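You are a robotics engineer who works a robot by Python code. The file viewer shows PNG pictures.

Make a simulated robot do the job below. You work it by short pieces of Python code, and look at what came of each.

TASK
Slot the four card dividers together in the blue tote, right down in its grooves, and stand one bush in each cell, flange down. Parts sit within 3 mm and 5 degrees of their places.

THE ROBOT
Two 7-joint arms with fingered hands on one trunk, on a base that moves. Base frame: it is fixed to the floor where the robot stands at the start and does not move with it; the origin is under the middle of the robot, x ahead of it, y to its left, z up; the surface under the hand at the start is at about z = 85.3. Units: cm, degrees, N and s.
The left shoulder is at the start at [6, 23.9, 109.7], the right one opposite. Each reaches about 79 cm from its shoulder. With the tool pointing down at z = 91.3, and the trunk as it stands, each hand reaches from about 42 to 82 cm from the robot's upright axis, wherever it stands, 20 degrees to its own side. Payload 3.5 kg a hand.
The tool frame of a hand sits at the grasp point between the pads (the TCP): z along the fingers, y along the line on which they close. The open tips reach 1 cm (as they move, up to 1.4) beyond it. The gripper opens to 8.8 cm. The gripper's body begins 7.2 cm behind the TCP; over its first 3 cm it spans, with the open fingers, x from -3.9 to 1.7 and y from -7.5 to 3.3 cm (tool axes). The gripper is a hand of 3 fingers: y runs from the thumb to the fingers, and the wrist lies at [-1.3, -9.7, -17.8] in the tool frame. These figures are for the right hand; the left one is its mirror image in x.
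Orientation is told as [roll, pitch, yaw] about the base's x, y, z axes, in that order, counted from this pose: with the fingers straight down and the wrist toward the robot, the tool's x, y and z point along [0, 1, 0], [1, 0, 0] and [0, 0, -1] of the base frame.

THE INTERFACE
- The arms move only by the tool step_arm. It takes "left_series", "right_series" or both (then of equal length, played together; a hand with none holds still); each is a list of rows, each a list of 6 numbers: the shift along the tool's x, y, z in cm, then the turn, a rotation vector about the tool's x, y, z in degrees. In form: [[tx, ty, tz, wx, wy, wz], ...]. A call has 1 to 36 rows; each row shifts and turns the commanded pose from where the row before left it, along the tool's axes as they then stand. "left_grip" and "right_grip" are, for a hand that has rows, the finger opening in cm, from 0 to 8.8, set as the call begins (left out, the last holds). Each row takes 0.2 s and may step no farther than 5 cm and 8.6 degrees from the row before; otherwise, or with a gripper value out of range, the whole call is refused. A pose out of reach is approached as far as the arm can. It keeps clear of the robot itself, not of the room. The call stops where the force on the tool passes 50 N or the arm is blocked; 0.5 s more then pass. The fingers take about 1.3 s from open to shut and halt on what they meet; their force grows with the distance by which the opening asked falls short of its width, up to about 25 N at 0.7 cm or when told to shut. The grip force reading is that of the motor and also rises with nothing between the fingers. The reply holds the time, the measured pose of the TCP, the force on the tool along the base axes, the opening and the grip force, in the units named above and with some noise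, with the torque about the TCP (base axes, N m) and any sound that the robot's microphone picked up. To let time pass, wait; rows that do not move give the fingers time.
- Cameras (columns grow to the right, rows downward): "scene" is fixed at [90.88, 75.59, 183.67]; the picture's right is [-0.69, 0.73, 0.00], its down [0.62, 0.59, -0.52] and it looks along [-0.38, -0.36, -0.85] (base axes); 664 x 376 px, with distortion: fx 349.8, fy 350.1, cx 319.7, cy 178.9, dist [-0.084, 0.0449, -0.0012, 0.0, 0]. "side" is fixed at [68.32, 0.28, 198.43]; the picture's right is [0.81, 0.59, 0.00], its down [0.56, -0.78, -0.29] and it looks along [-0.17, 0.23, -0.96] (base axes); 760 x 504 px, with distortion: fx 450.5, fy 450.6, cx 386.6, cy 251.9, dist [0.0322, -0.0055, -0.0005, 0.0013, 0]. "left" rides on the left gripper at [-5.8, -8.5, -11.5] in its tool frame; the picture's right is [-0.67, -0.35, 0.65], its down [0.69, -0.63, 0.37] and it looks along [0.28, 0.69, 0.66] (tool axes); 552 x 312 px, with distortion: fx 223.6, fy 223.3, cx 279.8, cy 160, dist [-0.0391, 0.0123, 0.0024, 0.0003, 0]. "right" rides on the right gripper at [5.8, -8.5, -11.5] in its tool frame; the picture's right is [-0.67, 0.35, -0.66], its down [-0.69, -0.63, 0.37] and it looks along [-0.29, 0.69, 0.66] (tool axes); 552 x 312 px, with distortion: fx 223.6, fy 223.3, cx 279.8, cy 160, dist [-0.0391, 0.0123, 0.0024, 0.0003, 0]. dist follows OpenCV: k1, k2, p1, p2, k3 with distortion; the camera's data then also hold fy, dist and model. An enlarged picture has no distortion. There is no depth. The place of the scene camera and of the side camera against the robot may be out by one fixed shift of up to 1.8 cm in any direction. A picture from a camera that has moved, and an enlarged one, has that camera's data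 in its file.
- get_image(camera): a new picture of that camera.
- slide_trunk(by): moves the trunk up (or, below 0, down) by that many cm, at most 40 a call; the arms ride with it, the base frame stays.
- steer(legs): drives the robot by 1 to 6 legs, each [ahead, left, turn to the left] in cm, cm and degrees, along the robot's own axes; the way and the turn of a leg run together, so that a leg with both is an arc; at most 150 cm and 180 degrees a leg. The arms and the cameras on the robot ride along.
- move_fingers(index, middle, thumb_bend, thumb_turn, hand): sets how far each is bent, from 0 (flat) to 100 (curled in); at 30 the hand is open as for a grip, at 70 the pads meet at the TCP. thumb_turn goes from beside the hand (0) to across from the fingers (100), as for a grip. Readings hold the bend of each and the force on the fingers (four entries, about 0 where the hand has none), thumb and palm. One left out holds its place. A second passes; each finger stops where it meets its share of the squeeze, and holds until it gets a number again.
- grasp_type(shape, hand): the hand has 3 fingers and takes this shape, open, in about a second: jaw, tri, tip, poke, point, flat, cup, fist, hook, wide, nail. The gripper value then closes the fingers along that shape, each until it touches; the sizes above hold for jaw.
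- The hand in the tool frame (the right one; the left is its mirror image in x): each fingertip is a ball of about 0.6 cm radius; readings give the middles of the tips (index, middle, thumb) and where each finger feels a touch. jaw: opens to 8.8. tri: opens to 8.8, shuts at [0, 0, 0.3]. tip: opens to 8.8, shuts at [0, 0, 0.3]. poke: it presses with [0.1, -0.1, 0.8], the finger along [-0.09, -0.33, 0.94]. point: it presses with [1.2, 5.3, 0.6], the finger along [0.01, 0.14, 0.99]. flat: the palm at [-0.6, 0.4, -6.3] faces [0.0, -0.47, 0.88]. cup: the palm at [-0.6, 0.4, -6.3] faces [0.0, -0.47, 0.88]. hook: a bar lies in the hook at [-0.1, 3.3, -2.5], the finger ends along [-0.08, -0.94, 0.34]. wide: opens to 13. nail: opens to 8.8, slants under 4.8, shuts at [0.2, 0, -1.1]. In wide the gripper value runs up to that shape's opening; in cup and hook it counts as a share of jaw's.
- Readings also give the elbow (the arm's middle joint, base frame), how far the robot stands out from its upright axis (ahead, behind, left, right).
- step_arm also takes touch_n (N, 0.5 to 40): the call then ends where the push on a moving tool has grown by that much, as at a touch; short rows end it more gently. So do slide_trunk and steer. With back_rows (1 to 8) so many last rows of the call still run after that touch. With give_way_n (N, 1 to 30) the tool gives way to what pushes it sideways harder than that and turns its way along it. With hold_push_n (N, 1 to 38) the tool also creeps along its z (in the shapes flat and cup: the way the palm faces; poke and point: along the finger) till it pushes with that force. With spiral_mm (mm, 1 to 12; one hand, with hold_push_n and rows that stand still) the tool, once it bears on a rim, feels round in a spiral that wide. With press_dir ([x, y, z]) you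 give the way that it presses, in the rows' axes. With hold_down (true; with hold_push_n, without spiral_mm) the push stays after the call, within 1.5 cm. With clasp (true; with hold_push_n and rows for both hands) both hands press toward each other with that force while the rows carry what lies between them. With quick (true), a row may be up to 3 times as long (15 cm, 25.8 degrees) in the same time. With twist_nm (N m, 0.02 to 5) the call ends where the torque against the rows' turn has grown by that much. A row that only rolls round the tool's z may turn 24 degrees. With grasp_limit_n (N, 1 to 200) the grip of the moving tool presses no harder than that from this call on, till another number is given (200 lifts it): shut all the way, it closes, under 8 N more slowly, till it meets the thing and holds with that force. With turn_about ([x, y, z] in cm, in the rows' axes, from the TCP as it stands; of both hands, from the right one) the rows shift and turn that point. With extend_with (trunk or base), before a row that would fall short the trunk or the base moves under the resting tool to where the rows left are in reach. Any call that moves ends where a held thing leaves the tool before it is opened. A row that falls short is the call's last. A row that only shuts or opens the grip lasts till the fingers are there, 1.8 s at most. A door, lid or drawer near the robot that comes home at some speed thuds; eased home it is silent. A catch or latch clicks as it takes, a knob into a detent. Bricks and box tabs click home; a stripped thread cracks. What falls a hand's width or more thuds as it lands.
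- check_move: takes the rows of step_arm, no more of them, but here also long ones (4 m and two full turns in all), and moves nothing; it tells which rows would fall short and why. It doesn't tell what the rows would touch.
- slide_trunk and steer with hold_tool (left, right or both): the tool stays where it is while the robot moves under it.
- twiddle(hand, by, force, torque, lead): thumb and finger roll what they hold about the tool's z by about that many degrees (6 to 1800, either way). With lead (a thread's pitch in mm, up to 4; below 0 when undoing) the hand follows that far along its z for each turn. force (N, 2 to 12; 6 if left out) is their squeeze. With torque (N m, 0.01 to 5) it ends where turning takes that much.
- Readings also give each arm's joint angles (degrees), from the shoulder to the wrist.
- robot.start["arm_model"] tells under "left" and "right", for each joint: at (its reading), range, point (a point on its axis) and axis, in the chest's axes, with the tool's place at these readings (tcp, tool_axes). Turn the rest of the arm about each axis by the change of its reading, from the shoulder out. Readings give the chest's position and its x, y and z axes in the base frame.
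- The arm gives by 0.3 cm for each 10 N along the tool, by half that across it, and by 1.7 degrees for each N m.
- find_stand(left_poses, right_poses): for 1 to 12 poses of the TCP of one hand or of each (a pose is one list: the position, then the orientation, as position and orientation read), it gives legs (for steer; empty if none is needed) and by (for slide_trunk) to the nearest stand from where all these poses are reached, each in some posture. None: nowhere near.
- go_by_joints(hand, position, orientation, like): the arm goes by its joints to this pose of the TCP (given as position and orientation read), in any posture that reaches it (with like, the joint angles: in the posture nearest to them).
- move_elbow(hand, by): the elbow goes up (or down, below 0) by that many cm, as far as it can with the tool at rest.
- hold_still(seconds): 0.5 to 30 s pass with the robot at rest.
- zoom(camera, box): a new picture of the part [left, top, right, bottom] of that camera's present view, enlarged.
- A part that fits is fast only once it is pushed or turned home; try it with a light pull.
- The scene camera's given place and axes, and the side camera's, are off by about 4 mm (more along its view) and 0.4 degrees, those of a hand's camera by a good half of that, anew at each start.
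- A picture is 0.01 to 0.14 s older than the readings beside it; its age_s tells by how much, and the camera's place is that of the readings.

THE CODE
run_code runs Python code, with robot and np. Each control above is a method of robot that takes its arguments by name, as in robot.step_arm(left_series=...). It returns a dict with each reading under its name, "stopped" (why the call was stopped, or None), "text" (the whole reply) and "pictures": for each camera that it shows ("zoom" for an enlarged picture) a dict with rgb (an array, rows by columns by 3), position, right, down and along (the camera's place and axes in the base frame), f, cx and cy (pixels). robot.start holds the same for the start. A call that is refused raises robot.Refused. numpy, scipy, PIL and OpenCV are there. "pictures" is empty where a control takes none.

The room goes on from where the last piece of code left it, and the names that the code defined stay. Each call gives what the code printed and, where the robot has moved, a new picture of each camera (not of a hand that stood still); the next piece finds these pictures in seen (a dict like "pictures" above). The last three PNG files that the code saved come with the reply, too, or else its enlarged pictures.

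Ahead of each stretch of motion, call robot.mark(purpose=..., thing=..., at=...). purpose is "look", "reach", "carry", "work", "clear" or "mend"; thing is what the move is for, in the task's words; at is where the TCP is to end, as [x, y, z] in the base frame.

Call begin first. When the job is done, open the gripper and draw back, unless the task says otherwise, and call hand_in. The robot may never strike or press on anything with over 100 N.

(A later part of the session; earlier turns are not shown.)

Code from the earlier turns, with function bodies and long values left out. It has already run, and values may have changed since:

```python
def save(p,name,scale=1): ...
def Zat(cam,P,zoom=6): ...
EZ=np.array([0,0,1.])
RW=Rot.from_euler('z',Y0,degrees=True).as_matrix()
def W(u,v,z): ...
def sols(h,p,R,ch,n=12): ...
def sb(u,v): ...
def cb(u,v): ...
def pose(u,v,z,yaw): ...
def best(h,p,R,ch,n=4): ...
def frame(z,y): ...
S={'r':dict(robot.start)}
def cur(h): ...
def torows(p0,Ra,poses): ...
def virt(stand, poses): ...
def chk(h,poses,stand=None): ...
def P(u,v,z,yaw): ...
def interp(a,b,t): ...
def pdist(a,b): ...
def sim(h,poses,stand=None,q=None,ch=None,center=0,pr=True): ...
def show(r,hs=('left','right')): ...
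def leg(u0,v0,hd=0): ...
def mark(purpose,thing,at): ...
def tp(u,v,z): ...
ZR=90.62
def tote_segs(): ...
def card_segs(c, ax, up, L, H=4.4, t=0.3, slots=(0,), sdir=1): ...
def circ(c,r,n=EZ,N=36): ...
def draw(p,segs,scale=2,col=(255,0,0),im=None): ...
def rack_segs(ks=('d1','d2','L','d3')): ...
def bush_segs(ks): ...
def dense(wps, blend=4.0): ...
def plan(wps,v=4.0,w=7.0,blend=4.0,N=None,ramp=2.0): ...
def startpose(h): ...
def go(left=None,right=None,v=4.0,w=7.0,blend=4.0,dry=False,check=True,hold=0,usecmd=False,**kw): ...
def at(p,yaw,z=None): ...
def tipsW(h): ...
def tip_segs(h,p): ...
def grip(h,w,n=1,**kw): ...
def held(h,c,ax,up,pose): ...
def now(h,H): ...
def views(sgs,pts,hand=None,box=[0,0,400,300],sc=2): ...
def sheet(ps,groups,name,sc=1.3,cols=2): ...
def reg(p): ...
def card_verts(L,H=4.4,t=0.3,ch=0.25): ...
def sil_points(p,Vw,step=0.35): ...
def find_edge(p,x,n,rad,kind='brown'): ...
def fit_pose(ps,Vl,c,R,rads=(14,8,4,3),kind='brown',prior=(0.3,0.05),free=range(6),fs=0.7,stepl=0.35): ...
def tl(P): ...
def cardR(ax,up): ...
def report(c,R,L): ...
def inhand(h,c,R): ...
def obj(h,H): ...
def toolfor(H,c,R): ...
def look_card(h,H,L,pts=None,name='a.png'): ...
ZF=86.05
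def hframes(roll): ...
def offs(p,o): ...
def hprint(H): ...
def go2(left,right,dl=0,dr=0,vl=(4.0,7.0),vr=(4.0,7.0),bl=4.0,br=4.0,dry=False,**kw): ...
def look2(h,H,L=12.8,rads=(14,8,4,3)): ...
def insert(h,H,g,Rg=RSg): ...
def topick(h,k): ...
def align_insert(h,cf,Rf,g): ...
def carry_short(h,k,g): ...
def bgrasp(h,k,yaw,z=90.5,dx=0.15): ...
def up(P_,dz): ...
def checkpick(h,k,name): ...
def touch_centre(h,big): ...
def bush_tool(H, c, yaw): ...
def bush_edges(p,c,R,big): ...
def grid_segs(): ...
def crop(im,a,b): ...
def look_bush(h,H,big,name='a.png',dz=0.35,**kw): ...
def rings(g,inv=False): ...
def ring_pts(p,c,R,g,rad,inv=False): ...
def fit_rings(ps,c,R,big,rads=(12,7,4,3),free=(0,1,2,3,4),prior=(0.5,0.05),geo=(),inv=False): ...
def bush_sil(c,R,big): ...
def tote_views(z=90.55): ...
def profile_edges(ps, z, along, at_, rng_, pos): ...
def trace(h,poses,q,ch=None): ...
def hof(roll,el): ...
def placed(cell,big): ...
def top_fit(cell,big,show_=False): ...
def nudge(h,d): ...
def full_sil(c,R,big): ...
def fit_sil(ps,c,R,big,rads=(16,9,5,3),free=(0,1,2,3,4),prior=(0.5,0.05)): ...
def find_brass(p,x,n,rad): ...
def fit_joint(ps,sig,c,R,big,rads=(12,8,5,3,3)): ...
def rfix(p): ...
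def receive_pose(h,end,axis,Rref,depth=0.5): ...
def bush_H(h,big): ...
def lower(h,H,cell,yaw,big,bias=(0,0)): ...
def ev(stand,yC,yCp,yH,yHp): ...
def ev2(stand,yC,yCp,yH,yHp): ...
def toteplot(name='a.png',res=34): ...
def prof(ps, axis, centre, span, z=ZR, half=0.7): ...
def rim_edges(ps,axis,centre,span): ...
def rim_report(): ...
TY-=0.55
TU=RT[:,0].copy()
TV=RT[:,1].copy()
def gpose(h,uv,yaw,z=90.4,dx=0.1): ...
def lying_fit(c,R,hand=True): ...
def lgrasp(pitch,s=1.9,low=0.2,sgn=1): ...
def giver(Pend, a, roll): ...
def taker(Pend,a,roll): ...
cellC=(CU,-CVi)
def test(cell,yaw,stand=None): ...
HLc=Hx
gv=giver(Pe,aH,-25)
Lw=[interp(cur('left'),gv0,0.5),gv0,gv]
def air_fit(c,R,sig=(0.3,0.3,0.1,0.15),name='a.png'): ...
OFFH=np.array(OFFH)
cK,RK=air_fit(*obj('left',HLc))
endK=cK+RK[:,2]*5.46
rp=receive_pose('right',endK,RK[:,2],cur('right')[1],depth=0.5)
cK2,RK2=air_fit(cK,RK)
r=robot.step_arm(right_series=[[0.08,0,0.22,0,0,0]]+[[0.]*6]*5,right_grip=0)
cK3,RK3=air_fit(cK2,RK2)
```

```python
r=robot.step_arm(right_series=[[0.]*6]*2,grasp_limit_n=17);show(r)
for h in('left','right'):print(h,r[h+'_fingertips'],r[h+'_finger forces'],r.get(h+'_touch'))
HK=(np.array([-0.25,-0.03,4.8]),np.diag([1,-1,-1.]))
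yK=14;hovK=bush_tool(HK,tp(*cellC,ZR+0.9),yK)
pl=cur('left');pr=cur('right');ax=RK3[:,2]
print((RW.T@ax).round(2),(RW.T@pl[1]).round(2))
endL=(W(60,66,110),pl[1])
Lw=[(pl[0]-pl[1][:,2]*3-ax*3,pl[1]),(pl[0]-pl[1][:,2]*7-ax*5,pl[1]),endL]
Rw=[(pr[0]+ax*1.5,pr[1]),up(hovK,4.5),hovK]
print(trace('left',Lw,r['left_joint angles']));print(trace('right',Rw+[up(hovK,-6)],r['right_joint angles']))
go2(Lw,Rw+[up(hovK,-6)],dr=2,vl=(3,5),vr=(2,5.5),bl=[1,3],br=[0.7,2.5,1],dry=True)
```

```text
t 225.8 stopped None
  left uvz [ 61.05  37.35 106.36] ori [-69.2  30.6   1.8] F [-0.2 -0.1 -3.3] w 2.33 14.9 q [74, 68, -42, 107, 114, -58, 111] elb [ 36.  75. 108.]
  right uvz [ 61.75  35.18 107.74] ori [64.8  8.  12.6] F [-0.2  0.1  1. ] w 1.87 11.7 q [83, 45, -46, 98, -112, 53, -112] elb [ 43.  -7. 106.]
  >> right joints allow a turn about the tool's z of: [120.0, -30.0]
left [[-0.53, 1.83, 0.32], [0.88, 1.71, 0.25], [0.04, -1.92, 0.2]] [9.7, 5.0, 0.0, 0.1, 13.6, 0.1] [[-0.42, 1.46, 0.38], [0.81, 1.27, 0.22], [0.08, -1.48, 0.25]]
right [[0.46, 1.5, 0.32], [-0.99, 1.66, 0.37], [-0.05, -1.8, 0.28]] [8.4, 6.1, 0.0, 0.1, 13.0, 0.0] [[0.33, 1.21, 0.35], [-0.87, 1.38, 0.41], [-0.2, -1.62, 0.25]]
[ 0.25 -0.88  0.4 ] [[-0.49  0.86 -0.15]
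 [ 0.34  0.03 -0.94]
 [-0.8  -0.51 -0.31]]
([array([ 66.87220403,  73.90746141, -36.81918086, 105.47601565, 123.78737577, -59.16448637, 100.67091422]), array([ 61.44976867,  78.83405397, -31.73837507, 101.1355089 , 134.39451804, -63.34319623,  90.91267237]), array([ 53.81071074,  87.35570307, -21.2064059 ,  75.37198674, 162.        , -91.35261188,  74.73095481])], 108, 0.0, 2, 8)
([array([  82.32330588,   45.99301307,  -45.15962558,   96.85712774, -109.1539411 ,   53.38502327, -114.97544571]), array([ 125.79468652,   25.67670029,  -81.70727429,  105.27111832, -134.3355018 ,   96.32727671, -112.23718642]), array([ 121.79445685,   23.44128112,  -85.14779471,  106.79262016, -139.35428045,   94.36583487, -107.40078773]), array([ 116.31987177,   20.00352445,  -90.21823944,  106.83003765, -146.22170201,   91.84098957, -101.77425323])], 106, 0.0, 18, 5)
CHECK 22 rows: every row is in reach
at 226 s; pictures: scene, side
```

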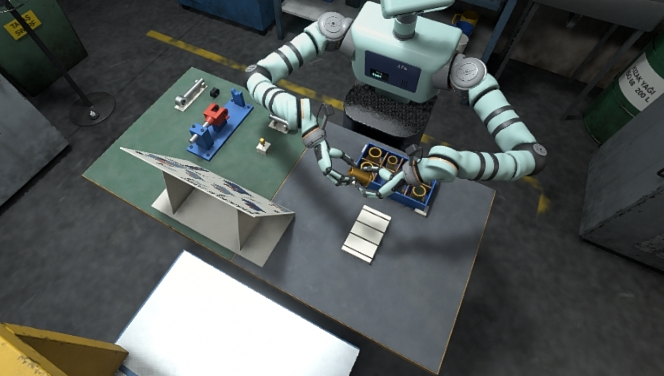

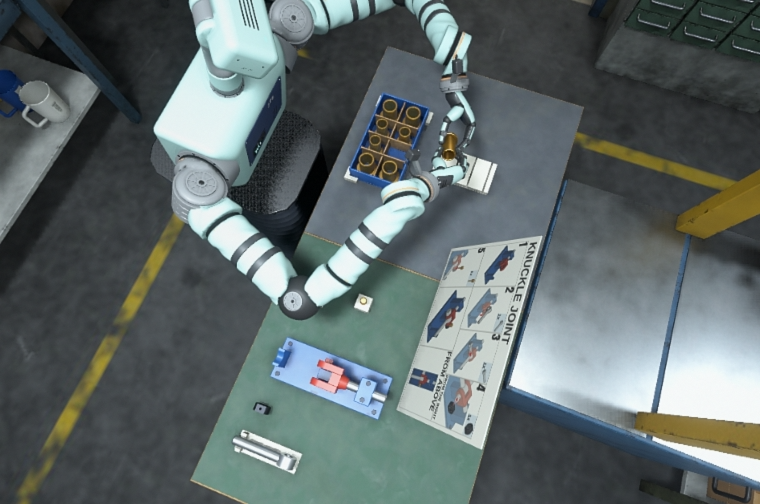

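```python
r=robot.hold_still(seconds=0.5);show(r)
for h in('left','right'):print(h,r[h+'_fingertips'],r[h+'_finger forces'],r.get(h+'_touch'))
cK4,RK4=air_fit(cK3,RK3)
pl=cur('left');pr=cur('right');ax=RK4[:,2]
endL=at(W(60,68,106),TY+5)
Lw=[(pl[0]-pl[1][:,2]*3.5-ax*2.5,pl[1]),(pl[0]-pl[1][:,2]*7-ax*4,pl[1]),endL]
Rw=[(pr[0]+ax*1.5,pr[1]),up(hovK,4.5),hovK]
print(trace('left',Lw,r['left_joint angles']))
go2(Lw,Rw+[up(hovK,-6)],dr=2,vl=(3,6),vr=(2,5.5),bl=[1,3],br=[0.7,2.5,1],dry=True)
```

```text
t 226.3 stopped None
  left uvz [ 61.05  37.35 106.37] ori [-69.2  30.6   1.8] F [-0.6 -0.2 -3.1] w 2.34 14.9 q [74, 68, -42, 107, 114, -58, 111] elb [ 36.  75. 108.]
  right uvz [ 61.76  35.16 107.74] ori [64.8  8.  12.6] F [0.1 0.6 1.3] w 1.96 12.5 q [83, 45, -46, 98, -112, 53, -112] elb [ 43.  -7. 106.]
left [[-0.53, 1.83, 0.32], [0.88, 1.71, 0.25], [0.04, -1.92, 0.2]] [9.8, 4.9, 0.0, 0.0, 13.3, 0.0] [[-0.48, 1.53, 0.34], [0.85, 1.23, 0.14], [0.03, -1.45, 0.2]]
right [[0.46, 1.5, 0.32], [-0.99, 1.66, 0.37], [-0.04, -1.92, 0.2]] [7.9, 5.8, 0.0, 0.0, 12.8, 0.1] [[0.26, 1.25, 0.41], [-0.88, 1.34, 0.41], [-0.11, -1.55, 0.16]]
  pts [93, 69, 77, 35] median 0.55 offsets [[0.02, -0.13], [0.25, 0.0], [0.04, -0.06], [0.07, 0.15]]
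  in left flange [ 1.52  0.01 -1.62] axis [-0.734 -0.004  0.679] end [-2.49 -0.01  2.09]
  in right flange [-0.05  0.05  4.87] axis [-0.041 -0.003 -0.999] end [-0.27  0.04 -0.59]
([array([ 67.53439524,  73.79625251, -36.83820317, 104.8758557 , 124.31257215, -59.80219295, 100.76115593]), array([ 63.31470275,  77.90265583, -32.65182271, 101.1622139 , 133.19396468, -63.47420022,  92.79222995]), array([ 68.55074524,  93.94920002, -34.1618006 , 103.7660306 , 109.0633217 , -90.74834133,  63.24430942])], 108, 0.0, 31, 5)
CHECK 22 rows: every row is in reach
at 226 s; pictures: scene, side, a.png
```

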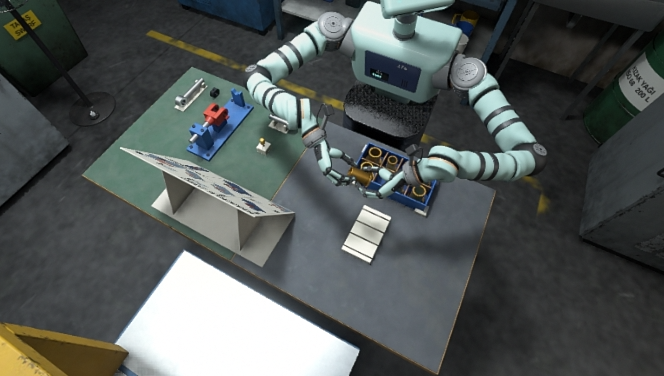

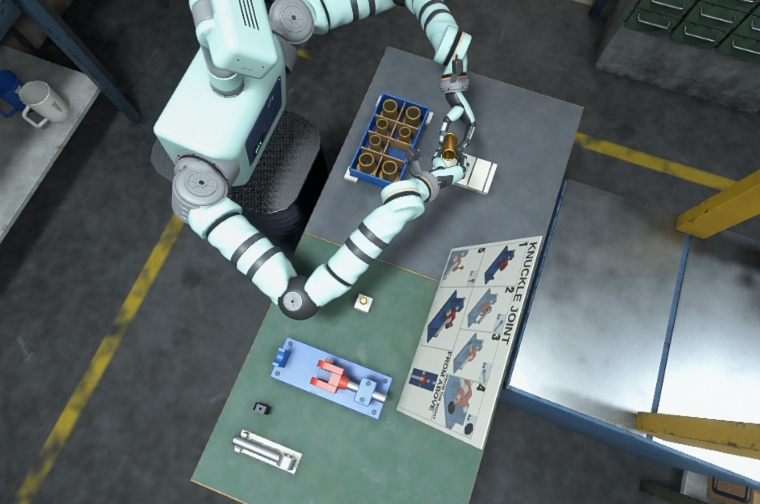

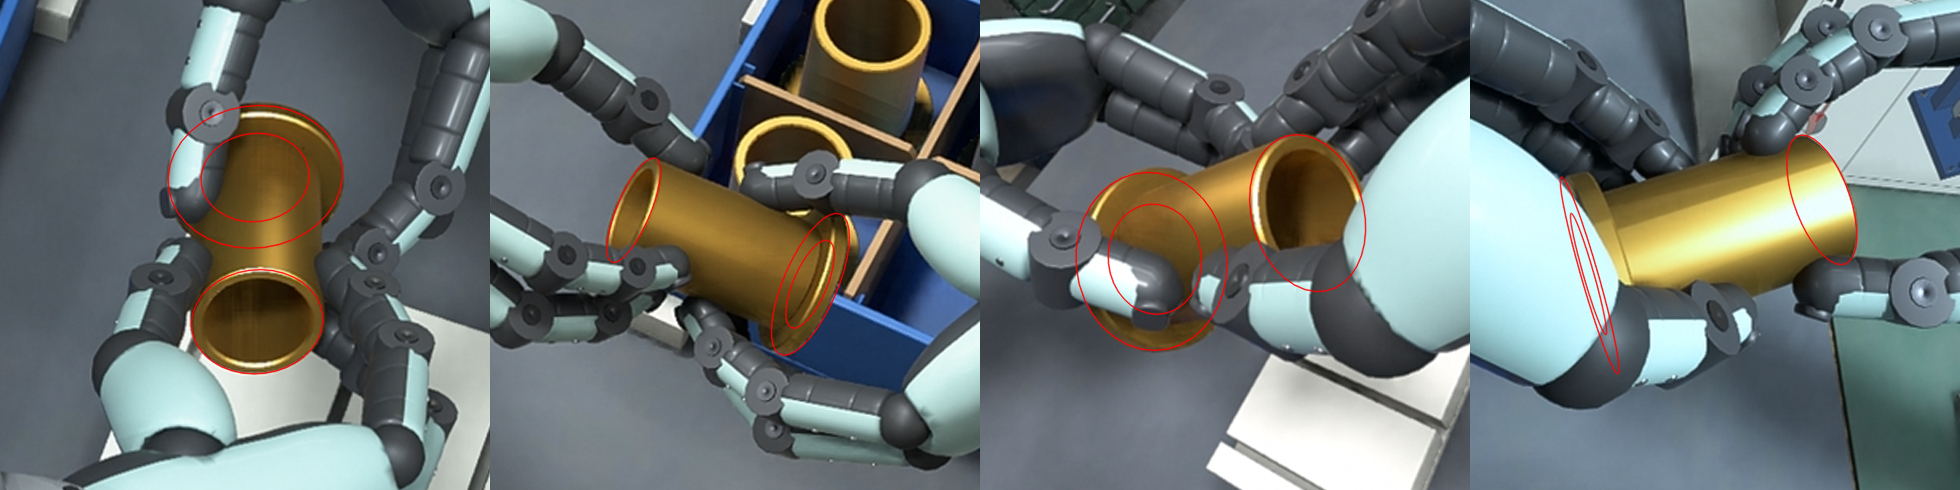

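```python
r=robot.step_arm(right_series=[[0.]*6]*2,grasp_limit_n=21);show(r)
for h in('left','right'):print(h,r[h+'_fingertips'],r[h+'_finger forces'],r.get(h+'_touch'))
```

```text
t 227.0 stopped None
  left uvz [ 61.06  37.35 106.37] ori [-69.1  30.7   1.6] F [ 0.4 -0.  -2.8] w 2.34 14.6 q [74, 68, -42, 107, 114, -58, 111] elb [ 36.  75. 108.]
  right uvz [ 61.76  35.16 107.73] ori [64.8  8.  12.6] F [-0.7  0.6  1.7] w 1.95 14.8 q [83, 45, -46, 98, -112, 53, -112] elb [ 43.  -7. 106.]
  >> right joints allow a turn about the tool's z of: [120.0, -30.0]
left [[-0.53, 1.83, 0.32], [1.01, 1.65, 0.29], [0.04, -1.92, 0.2]] [8.7, 5.2, 0.0, 0.0, 12.4, 0.1] [[-0.39, 1.47, 0.37], [0.88, 1.29, 0.22], [-0.02, -1.53, 0.18]]
right [[0.6, 1.48, 0.38], [-0.99, 1.66, 0.37], [0.05, -1.9, 0.3]] [8.9, 6.3, 0.1, 0.0, 13.9, 0.1] [[0.27, 1.23, 0.38], [-0.9, 1.4, 0.3], [-0.18, -1.56, 0.34]]
at 227 s; pictures: scene, side
```

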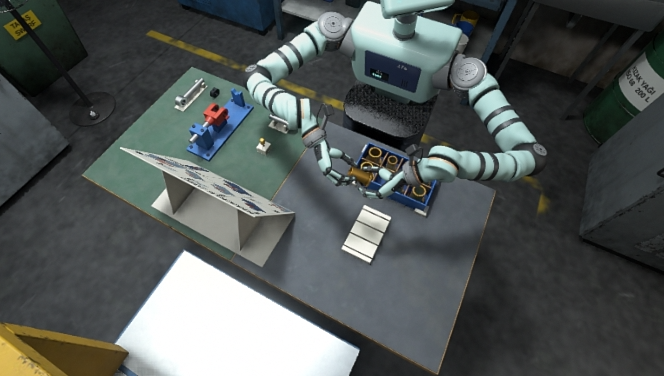

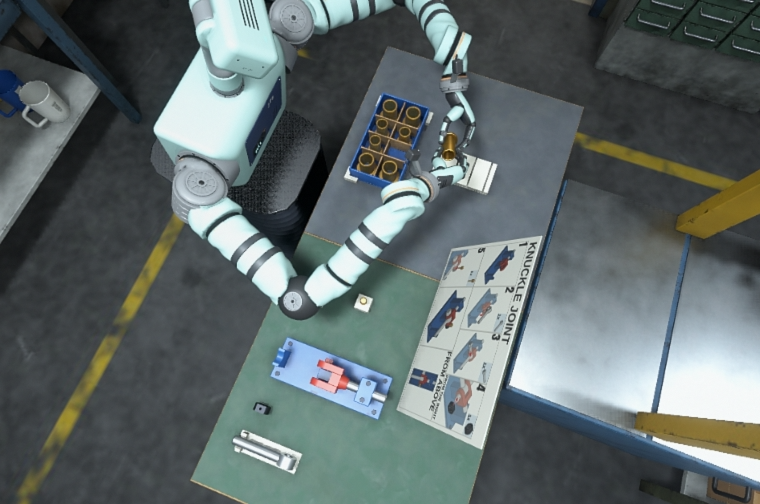

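```python
mark('clear','fallen bush (handed over)',Lw[1][0])
r=grip('left',5.5)
print(r['right_fingertips'],r['right_finger forces'],r.get('right_touch'),r['right_gripper_force'])
cK5,RK5=air_fit(cK4,RK4)
```

```text
t 229.2 stopped None
  left uvz [ 60.95  37.33 106.51] ori [-69.2  30.7   1.6] F [-1.1  0.3 -0.1] w 5.48 0.1 q [74, 68, -42, 107, 114, -58, 111] elb [ 36.  75. 109.]
  >> left joints allow a turn about the tool's z of: [140.0, -70.0]
   tips [[-0.57, 3.25, 0.33], [1.01, 3.25, 0.32], [0.0, -3.45, 0.36]] ff [0.1, 0.0, 0.0, 0.1, 0.1, 0.0]
[[0.57, 1.37, 0.42], [-0.95, 1.68, 0.33], [0.01, -1.95, 0.16]] [8.4, 7.5, 0.0, 0.1, 13.4, 0.1] [[0.3, 1.17, 0.31], [-0.87, 1.35, 0.28], [-0.08, -1.57, 0.26]] 14.7
  pts [116, 57, 83, 48] median 0.5 offsets [[-0.06, -0.02], [0.14, -0.03], [0.05, 0.02], [-0.03, -0.05]]
  in left flange [ 2.03  0.43 -0.89] axis [-0.819 -0.054  0.571] end [-2.44  0.13  2.23]
  in right flange [-0.94  0.01  4.88] axis [ 0.103  0.007 -0.995] end [-0.38  0.05 -0.55]
at 229 s; pictures: scene, left, side, a.png
```

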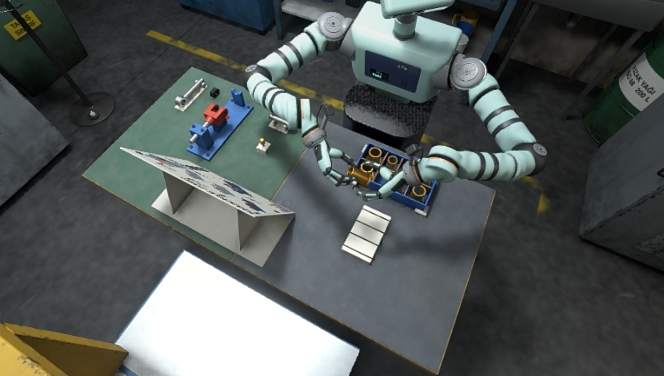

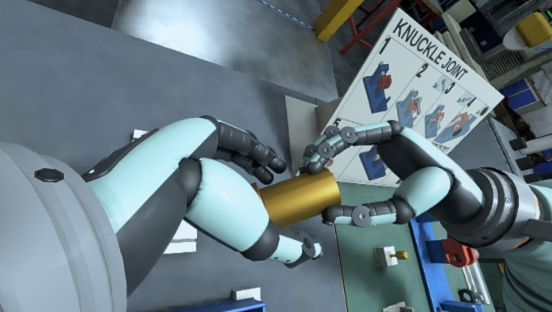

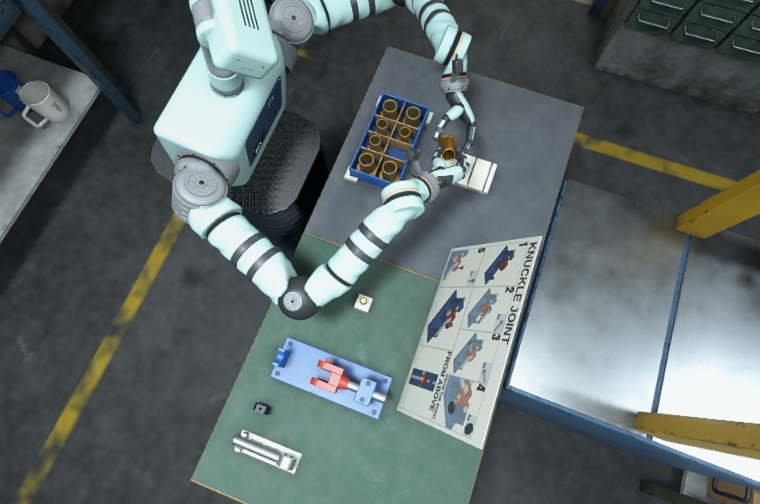

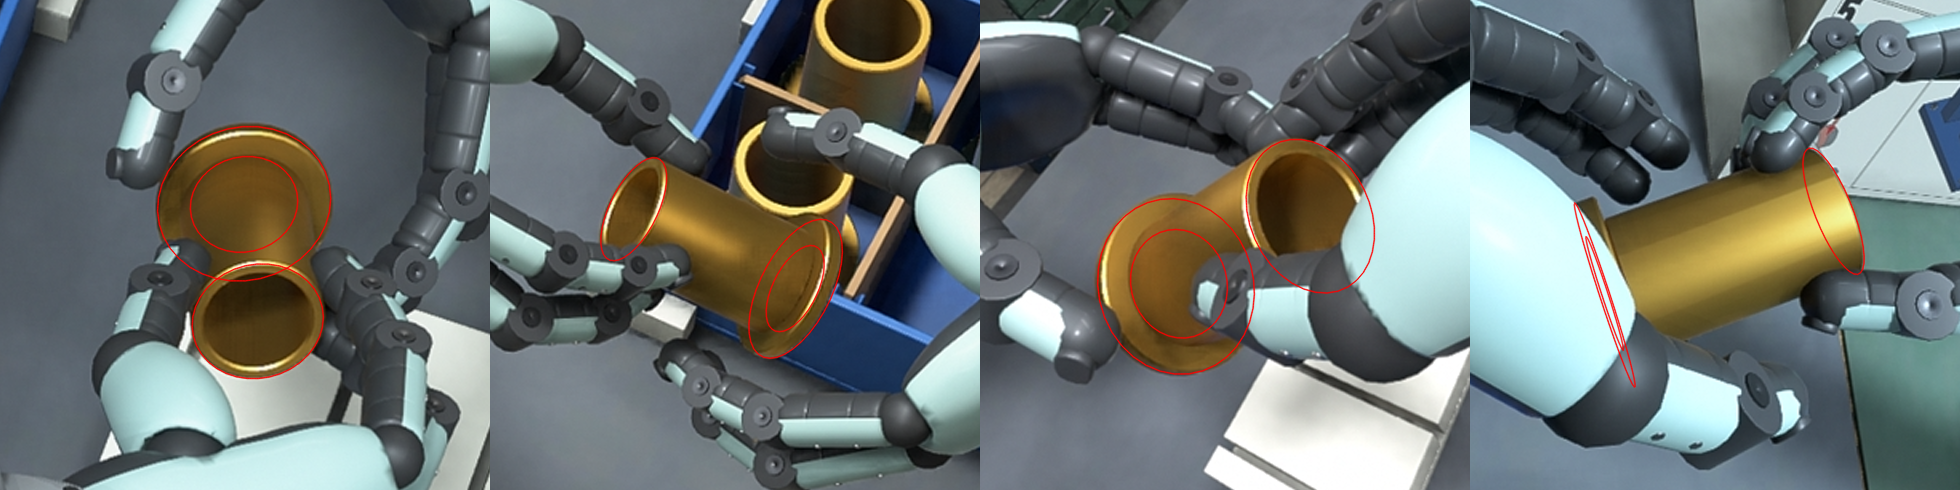

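```python
Hx=inhand('right',cK5,RK5);a_=Hx[1][:,2];x_=np.cross([0,-1,0],a_);x_/=np.linalg.norm(x_)
HK=(Hx[0]+np.array([-0.1,0,-0.08]),np.stack([x_,np.cross(a_,x_),a_],1))
hovK=bush_tool(HK,tp(*cellC,ZR+1.1),yK)
pl=cur('left');pr=cur('right');ax=RK5[:,2]
Lw=[(pl[0]-pl[1][:,2]*3.5-ax*2.0+pl[1][:,1]*0.3,pl[1]),(pl[0]-pl[1][:,2]*7-ax*4,pl[1]),endL]
mid=(interp(pr,hovK,0.35)[0]+EZ*1.5,interp(pr,hovK,0.75)[1])
Rw=[(pr[0]+ax*1.2,pr[1]),mid,up(hovK,3.5),hovK]
mark('carry','bush',hovK[0])
r=go2(Lw,Rw,dl=1,dr=3,vl=(3,6),vr=(2,6),bl=[1,3],br=[0.6,3,2],left_grip=6.8)
print(r['right_fingertips'],r['right_finger forces'],r.get('right_touch'))
HK2=look_bush('right',HK,False,dz=0)
```

```text
t 233.9 stopped None
  left uvz [ 59.97  68.22 105.88] ori [-0.2 -0.3  4.8] F [ 0.2  0.3 -0.8] w 6.82 0.1 q [68, 94, -34, 104, 109, -90, 63] elb [ 25.  81. 115.]
  right uvz [48.15 41.64 96.52] ori [ 5.9 -0.4 13.4] F [ 0.5 -1.4 -1.1] w 1.88 20.8 q [118, 26, -82, 110, -142, 92, -103] elb [ 44.   9. 120.]
  >> left joints allow a turn about the tool's z of: [90.0, -80.0]
  >> right joints allow a turn about the tool's z of: [70.0, -60.0]
[[0.6, 1.25, 0.32], [-0.8, 1.8, 0.43], [-0.06, -1.84, 0.27]] [11.9, 9.8, 0.0, 0.0, 18.9, 0.1] [[0.44, 1.07, 0.27], [-0.71, 1.43, 0.35], [-0.03, -1.46, 0.2]]
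  pts [[30, 21, 27, 16], [27, 10, 8, 0]] median px 0.24 
  foot [ 3.26 -1.86 92.12] top [ 3.5  -2.62 97.54] tilt 8.3
in hand [-0.32  0.01  4.39] [1.  2.4 0.1]
at 234 s; pictures: scene, right, left, side, a.png
```

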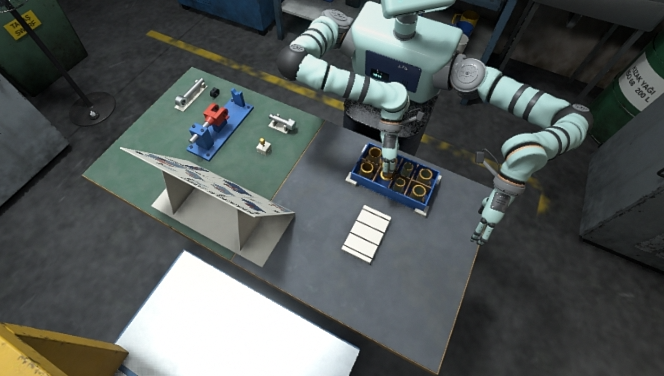

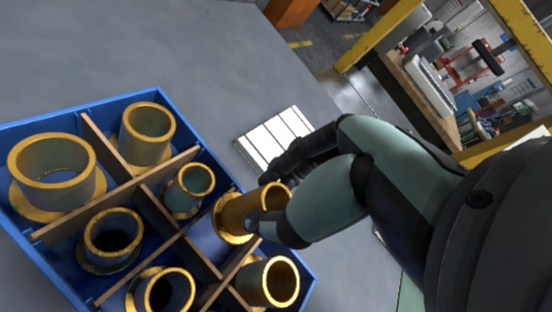

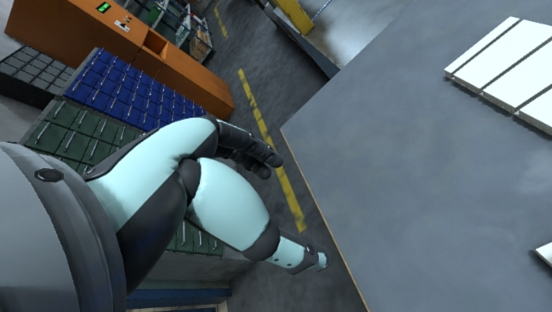

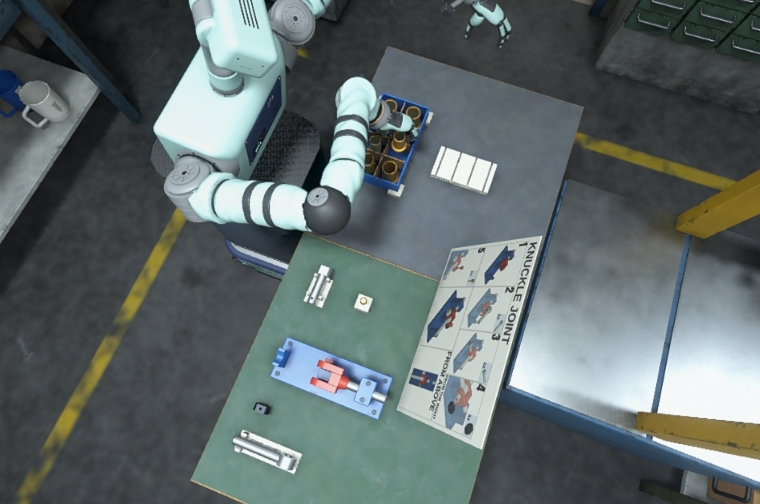

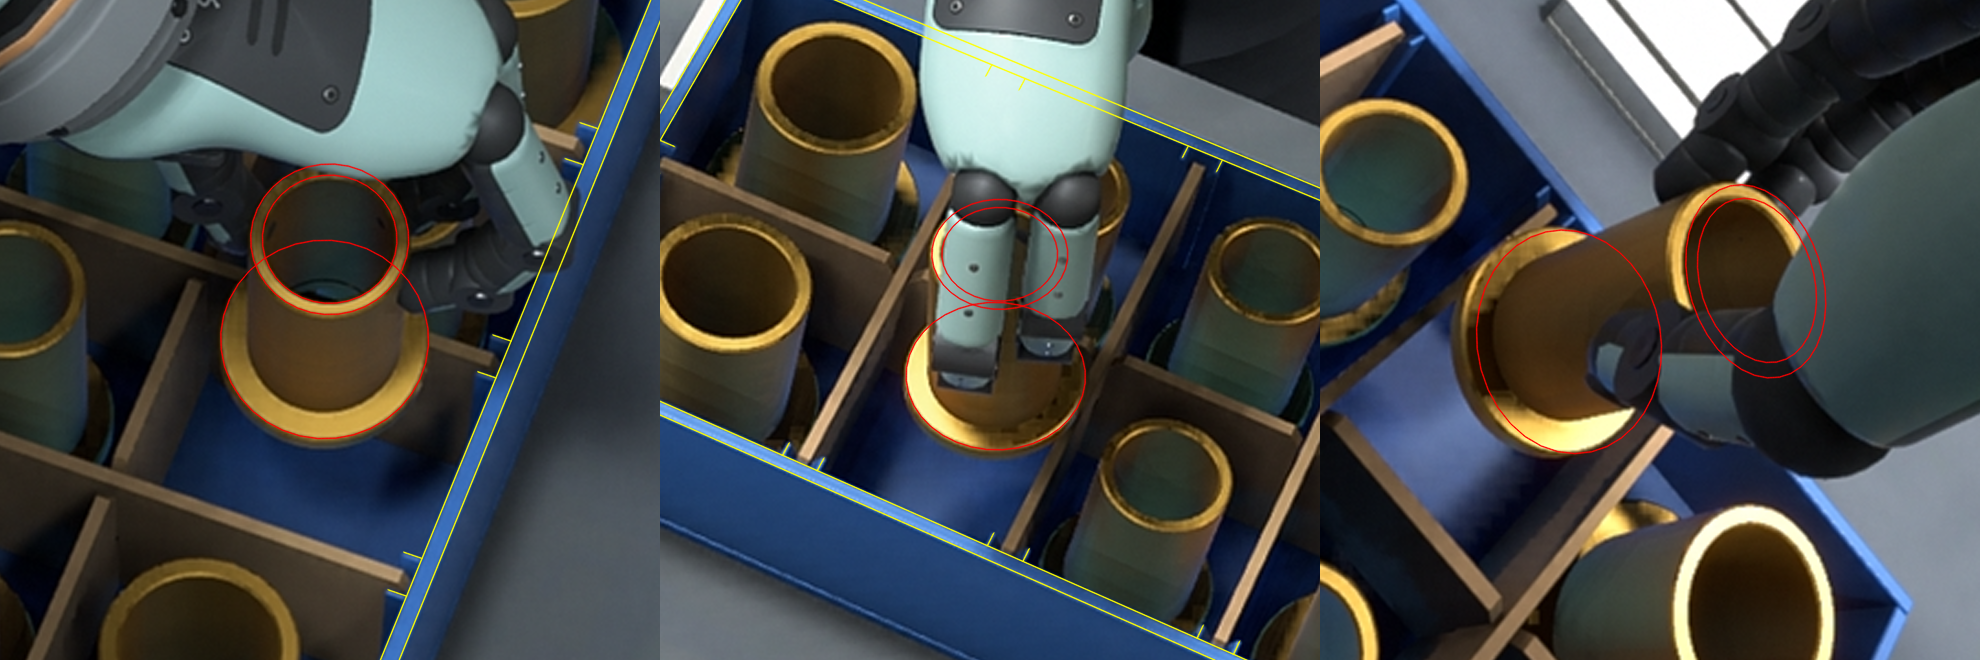

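```python
d=lower('right',HK2,cellC,yK,False)
print(S['r']['right_finger forces'],S['r']['right_touch'],S['r']['right_fingertips'])
p,R=cur('right')
for t in [(0.5,2.25,0.3),(-0.9,2.25,0.3),(0,-2.3,0.3)]:print(' open',tl(p+R@np.array(t)).round(2))
```

```text
t 238.0 stopped stopped in row 18 (right hand): the force on the tool changed by as much as was asked; the commanded pose now lies on the row's line, as far along as the tool got
  right uvz [48.1  41.8  90.38] ori [-2.3 -1.  14. ] F [ 2.2  5.1 -0.3] w 1.35 20.8 q [119, 19, -91, 107, -146, 93, -102] elb [ 44.  12. 119.]
  >> right joints allow a turn about the tool's z of: [40.0, -60.0]
  foot by hand [ 3.4  -2.3  86.01] off [0.07 0.33] [None, [-1.03, 0.34, 0.26], [-0.24, -1.16, -1.23]]
  pts [[17, 8, 6, 5], [0, 0, 2, 2]] median px 0.59 
  top ring off [-0.53 -0.13]
[0.0, 3.0, 0.0, 0.0, 0.9, 0.1] [None, [-1.03, 0.34, 0.26], [-0.24, -1.16, -1.23]] [[0.28, 0.57, 0.12], [-0.84, 0.65, 0.03], [0.29, -0.14, -0.36]]
 open [ 5.26 -0.81 90.1 ]
 open [ 5.61 -2.17 90.16]
 open [ 0.98 -2.42 90.04]
at 238 s; pictures: scene, right, side, a.png
```

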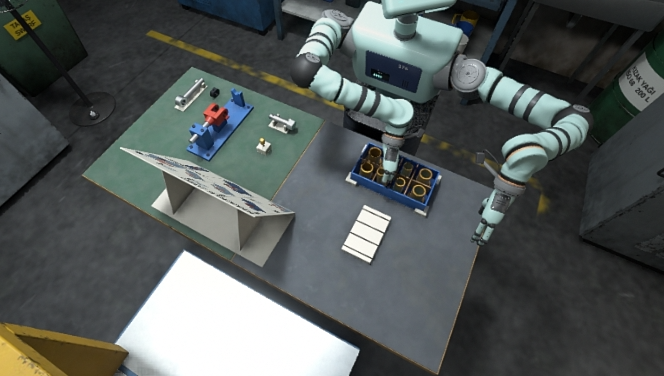

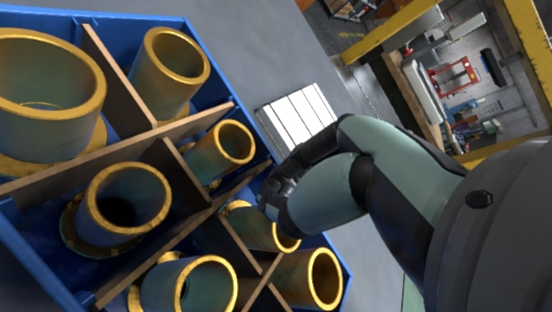

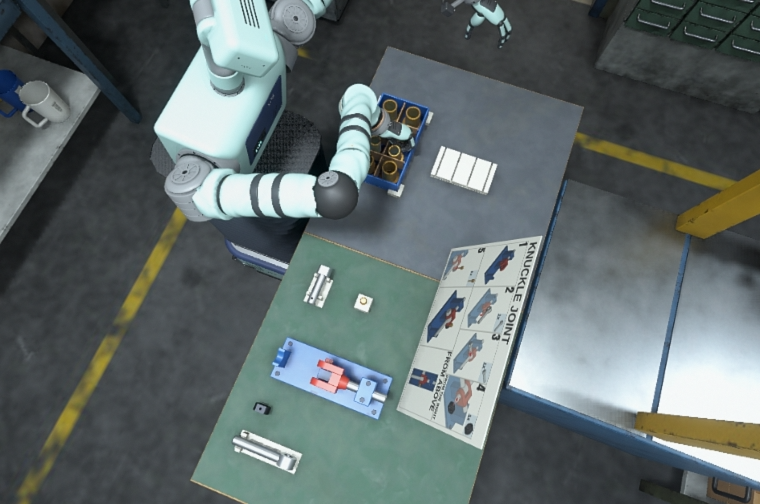

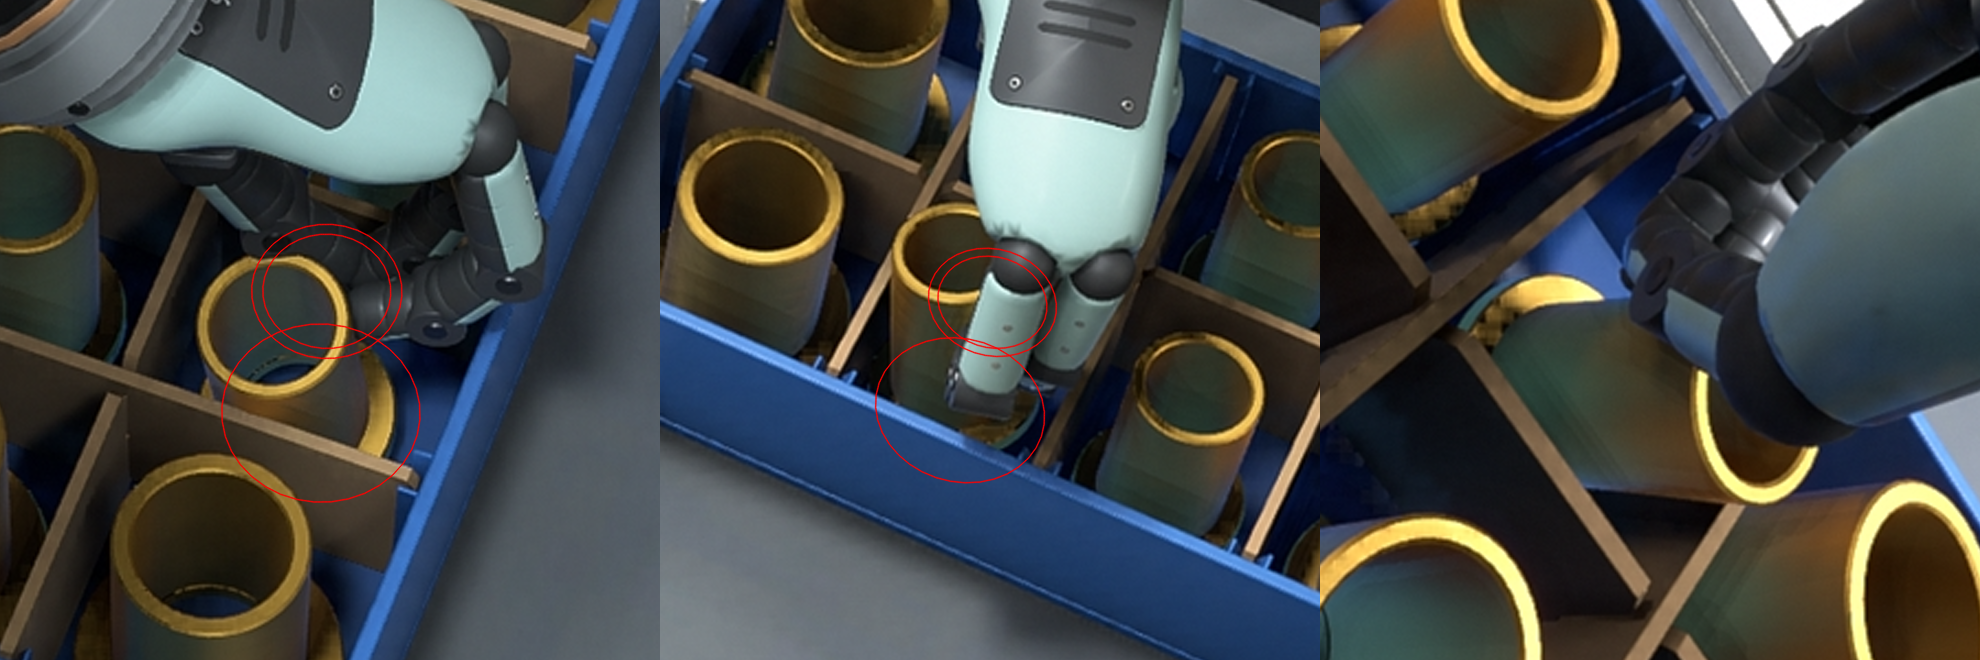

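```python
print(S['r']['text'])
ps=[reg(Zat(cam,tp(*cellC,89))) for cam in('side','scene')]
def tiltR(du,dv):
    a=TU*du+TV*dv+EZ*5.46;a/=np.linalg.norm(a);return frame(RW.T@a,[1,0,0])
bestf=None
c,R=fit_rings(ps,tp(3.0,-2.5,86.45),tiltR(-0.4,-1.1),False,rads=(16,10,6,4,3),prior=(0.2,0.02))
print('foot',tl(c).round(2),'top',tl(c+R[:,2]*5.48).round(2),'tilt',np.degrees(np.arccos(R[2,2])).round(1))
T=[crop(draw(p_,bush_sil(c,R,False),2.6,(255,0,0),draw(p_,tote_segs(),2.6,(255,255,0))),450,450) for p_ in ps]
save(np.hstack(T),'a.png')
rim_report();
```

```text
time: 238.0
left_position: [39.72, 81.73, 105.66]
left_orientation: [-0.3, -0.3, 20.2]
left_contact_force: [0.8, 0.0, 0.6]
left_wrist_torque: [-0.02, -0.04, 0.01]
left_grip_width: 6.82
left_gripper_force: 0.1
left_shape: jaw
left_bend: [39.0, 40.0, 39.0, 99.0]
left_finger forces: [0.1, 0.1, 0.0, 0.0, 0.0, 0.0]
left_fingertips: [[-0.55, 3.97, 0.34], [0.95, 4.06, 0.32], [-0.02, -4.12, 0.26]]
left_joint angles: [68.4, 94.4, -34.1, 104.4, 108.9, -90.2, 63.6]
left_elbow: [2.78, 84.3, 115.48]
right_position: [35.27, 53.07, 90.38]
right_orientation: [-2.3, -1.0, 29.4]
right_contact_force: [0.8, 5.5, -0.3]
right_wrist_torque: [-0.05, -0.01, 0.03]
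right_grip_width: 1.35
right_gripper_force: 20.8
right_shape: jaw
right_bend: [71.0, 71.0, 64.0, 100.0]
right_finger forces: [0.0, 3.0, 0.0, 0.0, 0.9, 0.1]
right_fingertips: [[0.28, 0.57, 0.12], [-0.84, 0.65, 0.03], [0.29, -0.14, -0.36]]
right_touch: [-, [-1.03, 0.34, 0.26], [-0.24, -1.16, -1.23]]
right_joint angles: [118.8, 18.6, -91.2, 106.7, -145.8, 93.2, -101.8]
right_elbow: [39.28, 23.5, 118.51]
right joints allow a turn about the tool's z of: [40.0, -60.0]
trunk travel left (down, up): [-17.3, 28.1]
robot x, y, heading: [-1.86, 29.6, 15.5]
stands out: [60.2, 25.1, 58.6, 29.9]
chest position: [1.53, 30.86, 109.36]
chest axes: [[0.9425, 0.259, -0.2114], [-0.2656, 0.9641, -0.003], [0.203, 0.059, 0.9774]]
stopped in row 18 (right hand): the force on the tool changed by as much as was asked; the commanded pose now lies on the row's line, as far along as the tool got
  pts [[13, 11, 60, 37], [0, 0, 36, 36]] median px 0.34 
foot [ 2.9  -2.9  86.45] top [ 2.62 -3.87 91.83] tilt 10.6
side
  u -6.6 [(-6.82, -6.48, 4.3, 5.1), (-6.78, -7.18, 0.8, 1.1), (-6.24, -5.97, 0.1, 0.3), (-6.43, -6.8, 0.1, 0.1)]
  u 6.75 [(6.5, 6.86, 9.6, 7.8), (6.52, 6.86, 6.9, 6.2), (6.49, 6.86, 10.8, 6.8), (6.49, 6.86, 9.7, 7.8)]
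  v -12.27 [(-12.5, -12.14, 2.9, 8.3), (-12.43, -12.86, 0.2, 0.2)]
  v 12.27 [(12.09, 12.44, 7.0, 7.8), (12.11, 12.46, 6.7, 7.7)]
scene
  u -6.6 [(-6.86, -6.51, 4.7, 6.7), (-6.78, -6.49, 1.7, 2.9), (-7.18, -6.52, 0.6, 1.0), (-6.88, -6.53, 5.9, 8.2)]
  u 6.75 [(6.51, 6.87, 11.5, 6.5), (6.5, 6.88, 9.2, 5.2), (6.49, 6.86, 11.8, 6.0), (6.48, 6.85, 11.3, 6.4)]
  v -12.27 [(-12.5, -12.13, 5.6, 6.3), (-12.9, -12.13, 6.7, 9.7)]
  v 12.27 [(12.07, 12.43, 7.0, 12.2), (12.08, 12.42, 7.0, 9.7)]
at 238 s; pictures: a.png
```

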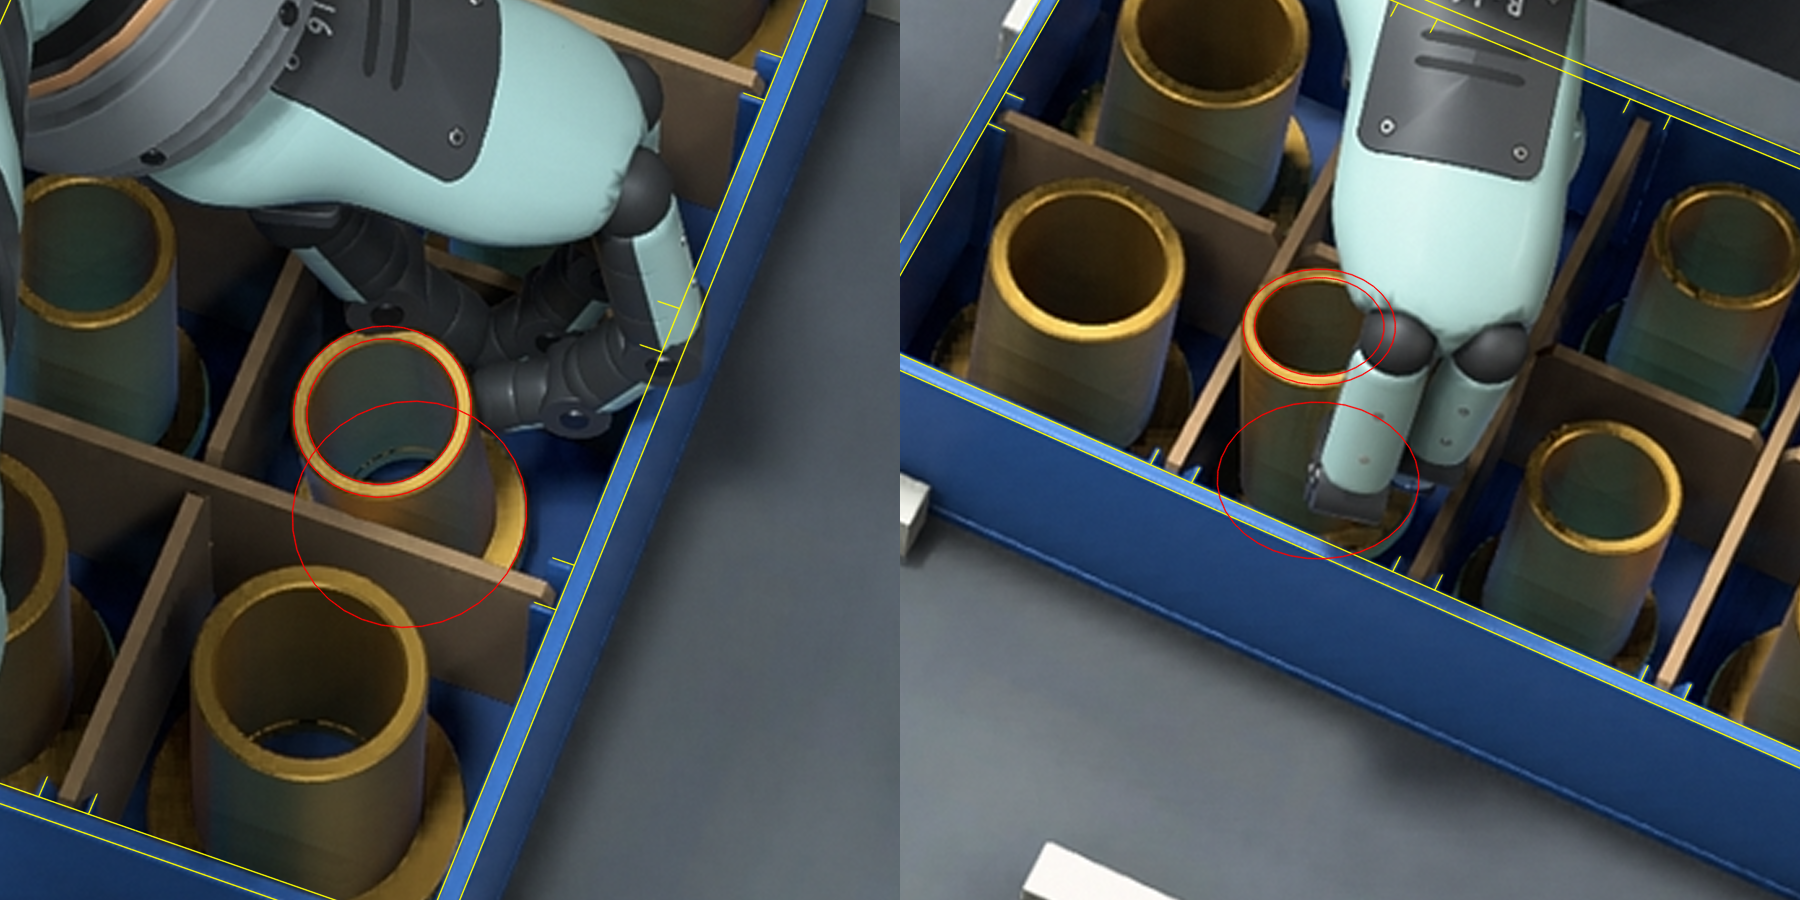

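```python
tgt=at(tp(2.95,-2.62,90.85),TY+14)
mark('mend','bush in the far-right inner cell',tgt[0])
pr=cur('right')
rows=[[0.]*6]*2+torows(*pr,plan([pr,tgt],0.3,1.0,0.1))+[[0.]*6]
r=robot.step_arm(right_series=rows,right_grip=3.6);show(r,['right'])
print(tl(cur('right')[0]).round(2),r['right_fingertips'],r['right_finger forces'],r.get('right_touch'))
def cellfit(cell,guess=(0,0),name='a.png'):
    ps=[reg(Zat(cam,tp(*cell,89))) for cam in('side','scene')]
    c,R=fit_rings(ps,tp(cell[0]+guess[0],cell[1]+guess[1],ZF),np.eye(3),False,rads=(14,8,5,3),prior=(0.2,0.02))
    print('foot off',(tl(c)-[*cell,ZF]).round(2),'top off',(tl(c+R[:,2]*5.48)-[*cell,ZF+5.48]).round(2),'tilt',np.degrees(np.arccos(R[2,2])).round(1))
    T=[crop(draw(p_,bush_sil(c,R,False),2.2),330,330) for p_ in ps]+[crop(draw(Zat('right',tp(*cell,89),2.0),[],2.2),330,330)]
    save(np.hstack(T),name);return c,R
c,R=cellfit(cellC,(-0.4,-0.25))
```

```text
t 241.4 stopped None
  right uvz [47.7  40.65 91.14] ori [-0.1 -0.1 13.6] F [ 2.2 -0.9  1.3] w 3.66 0.0 q [118, 22, -90, 110, -145, 92, -101] elb [ 44.  11. 118.]
  >> right joints allow a turn about the tool's z of: [60.0, -60.0]
[ 2.8  -2.99 91.14] [[0.51, 2.37, 0.31], [-0.87, 2.41, 0.42], [0.07, -2.49, 0.34]] [0.0, 0.0, 0.1, 0.1, 2.5, 0.1] [None, None, [0.29, -2.88, 0.9]]
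  pts [[10, 7, 27, 21], [0, 0, 6, 1]] median px 0.41 
foot off [-0.48 -0.09  0.03] top off [-0.4  -0.41  0.02] tilt 3.5
at 241 s; pictures: scene, right, side, a.png
```

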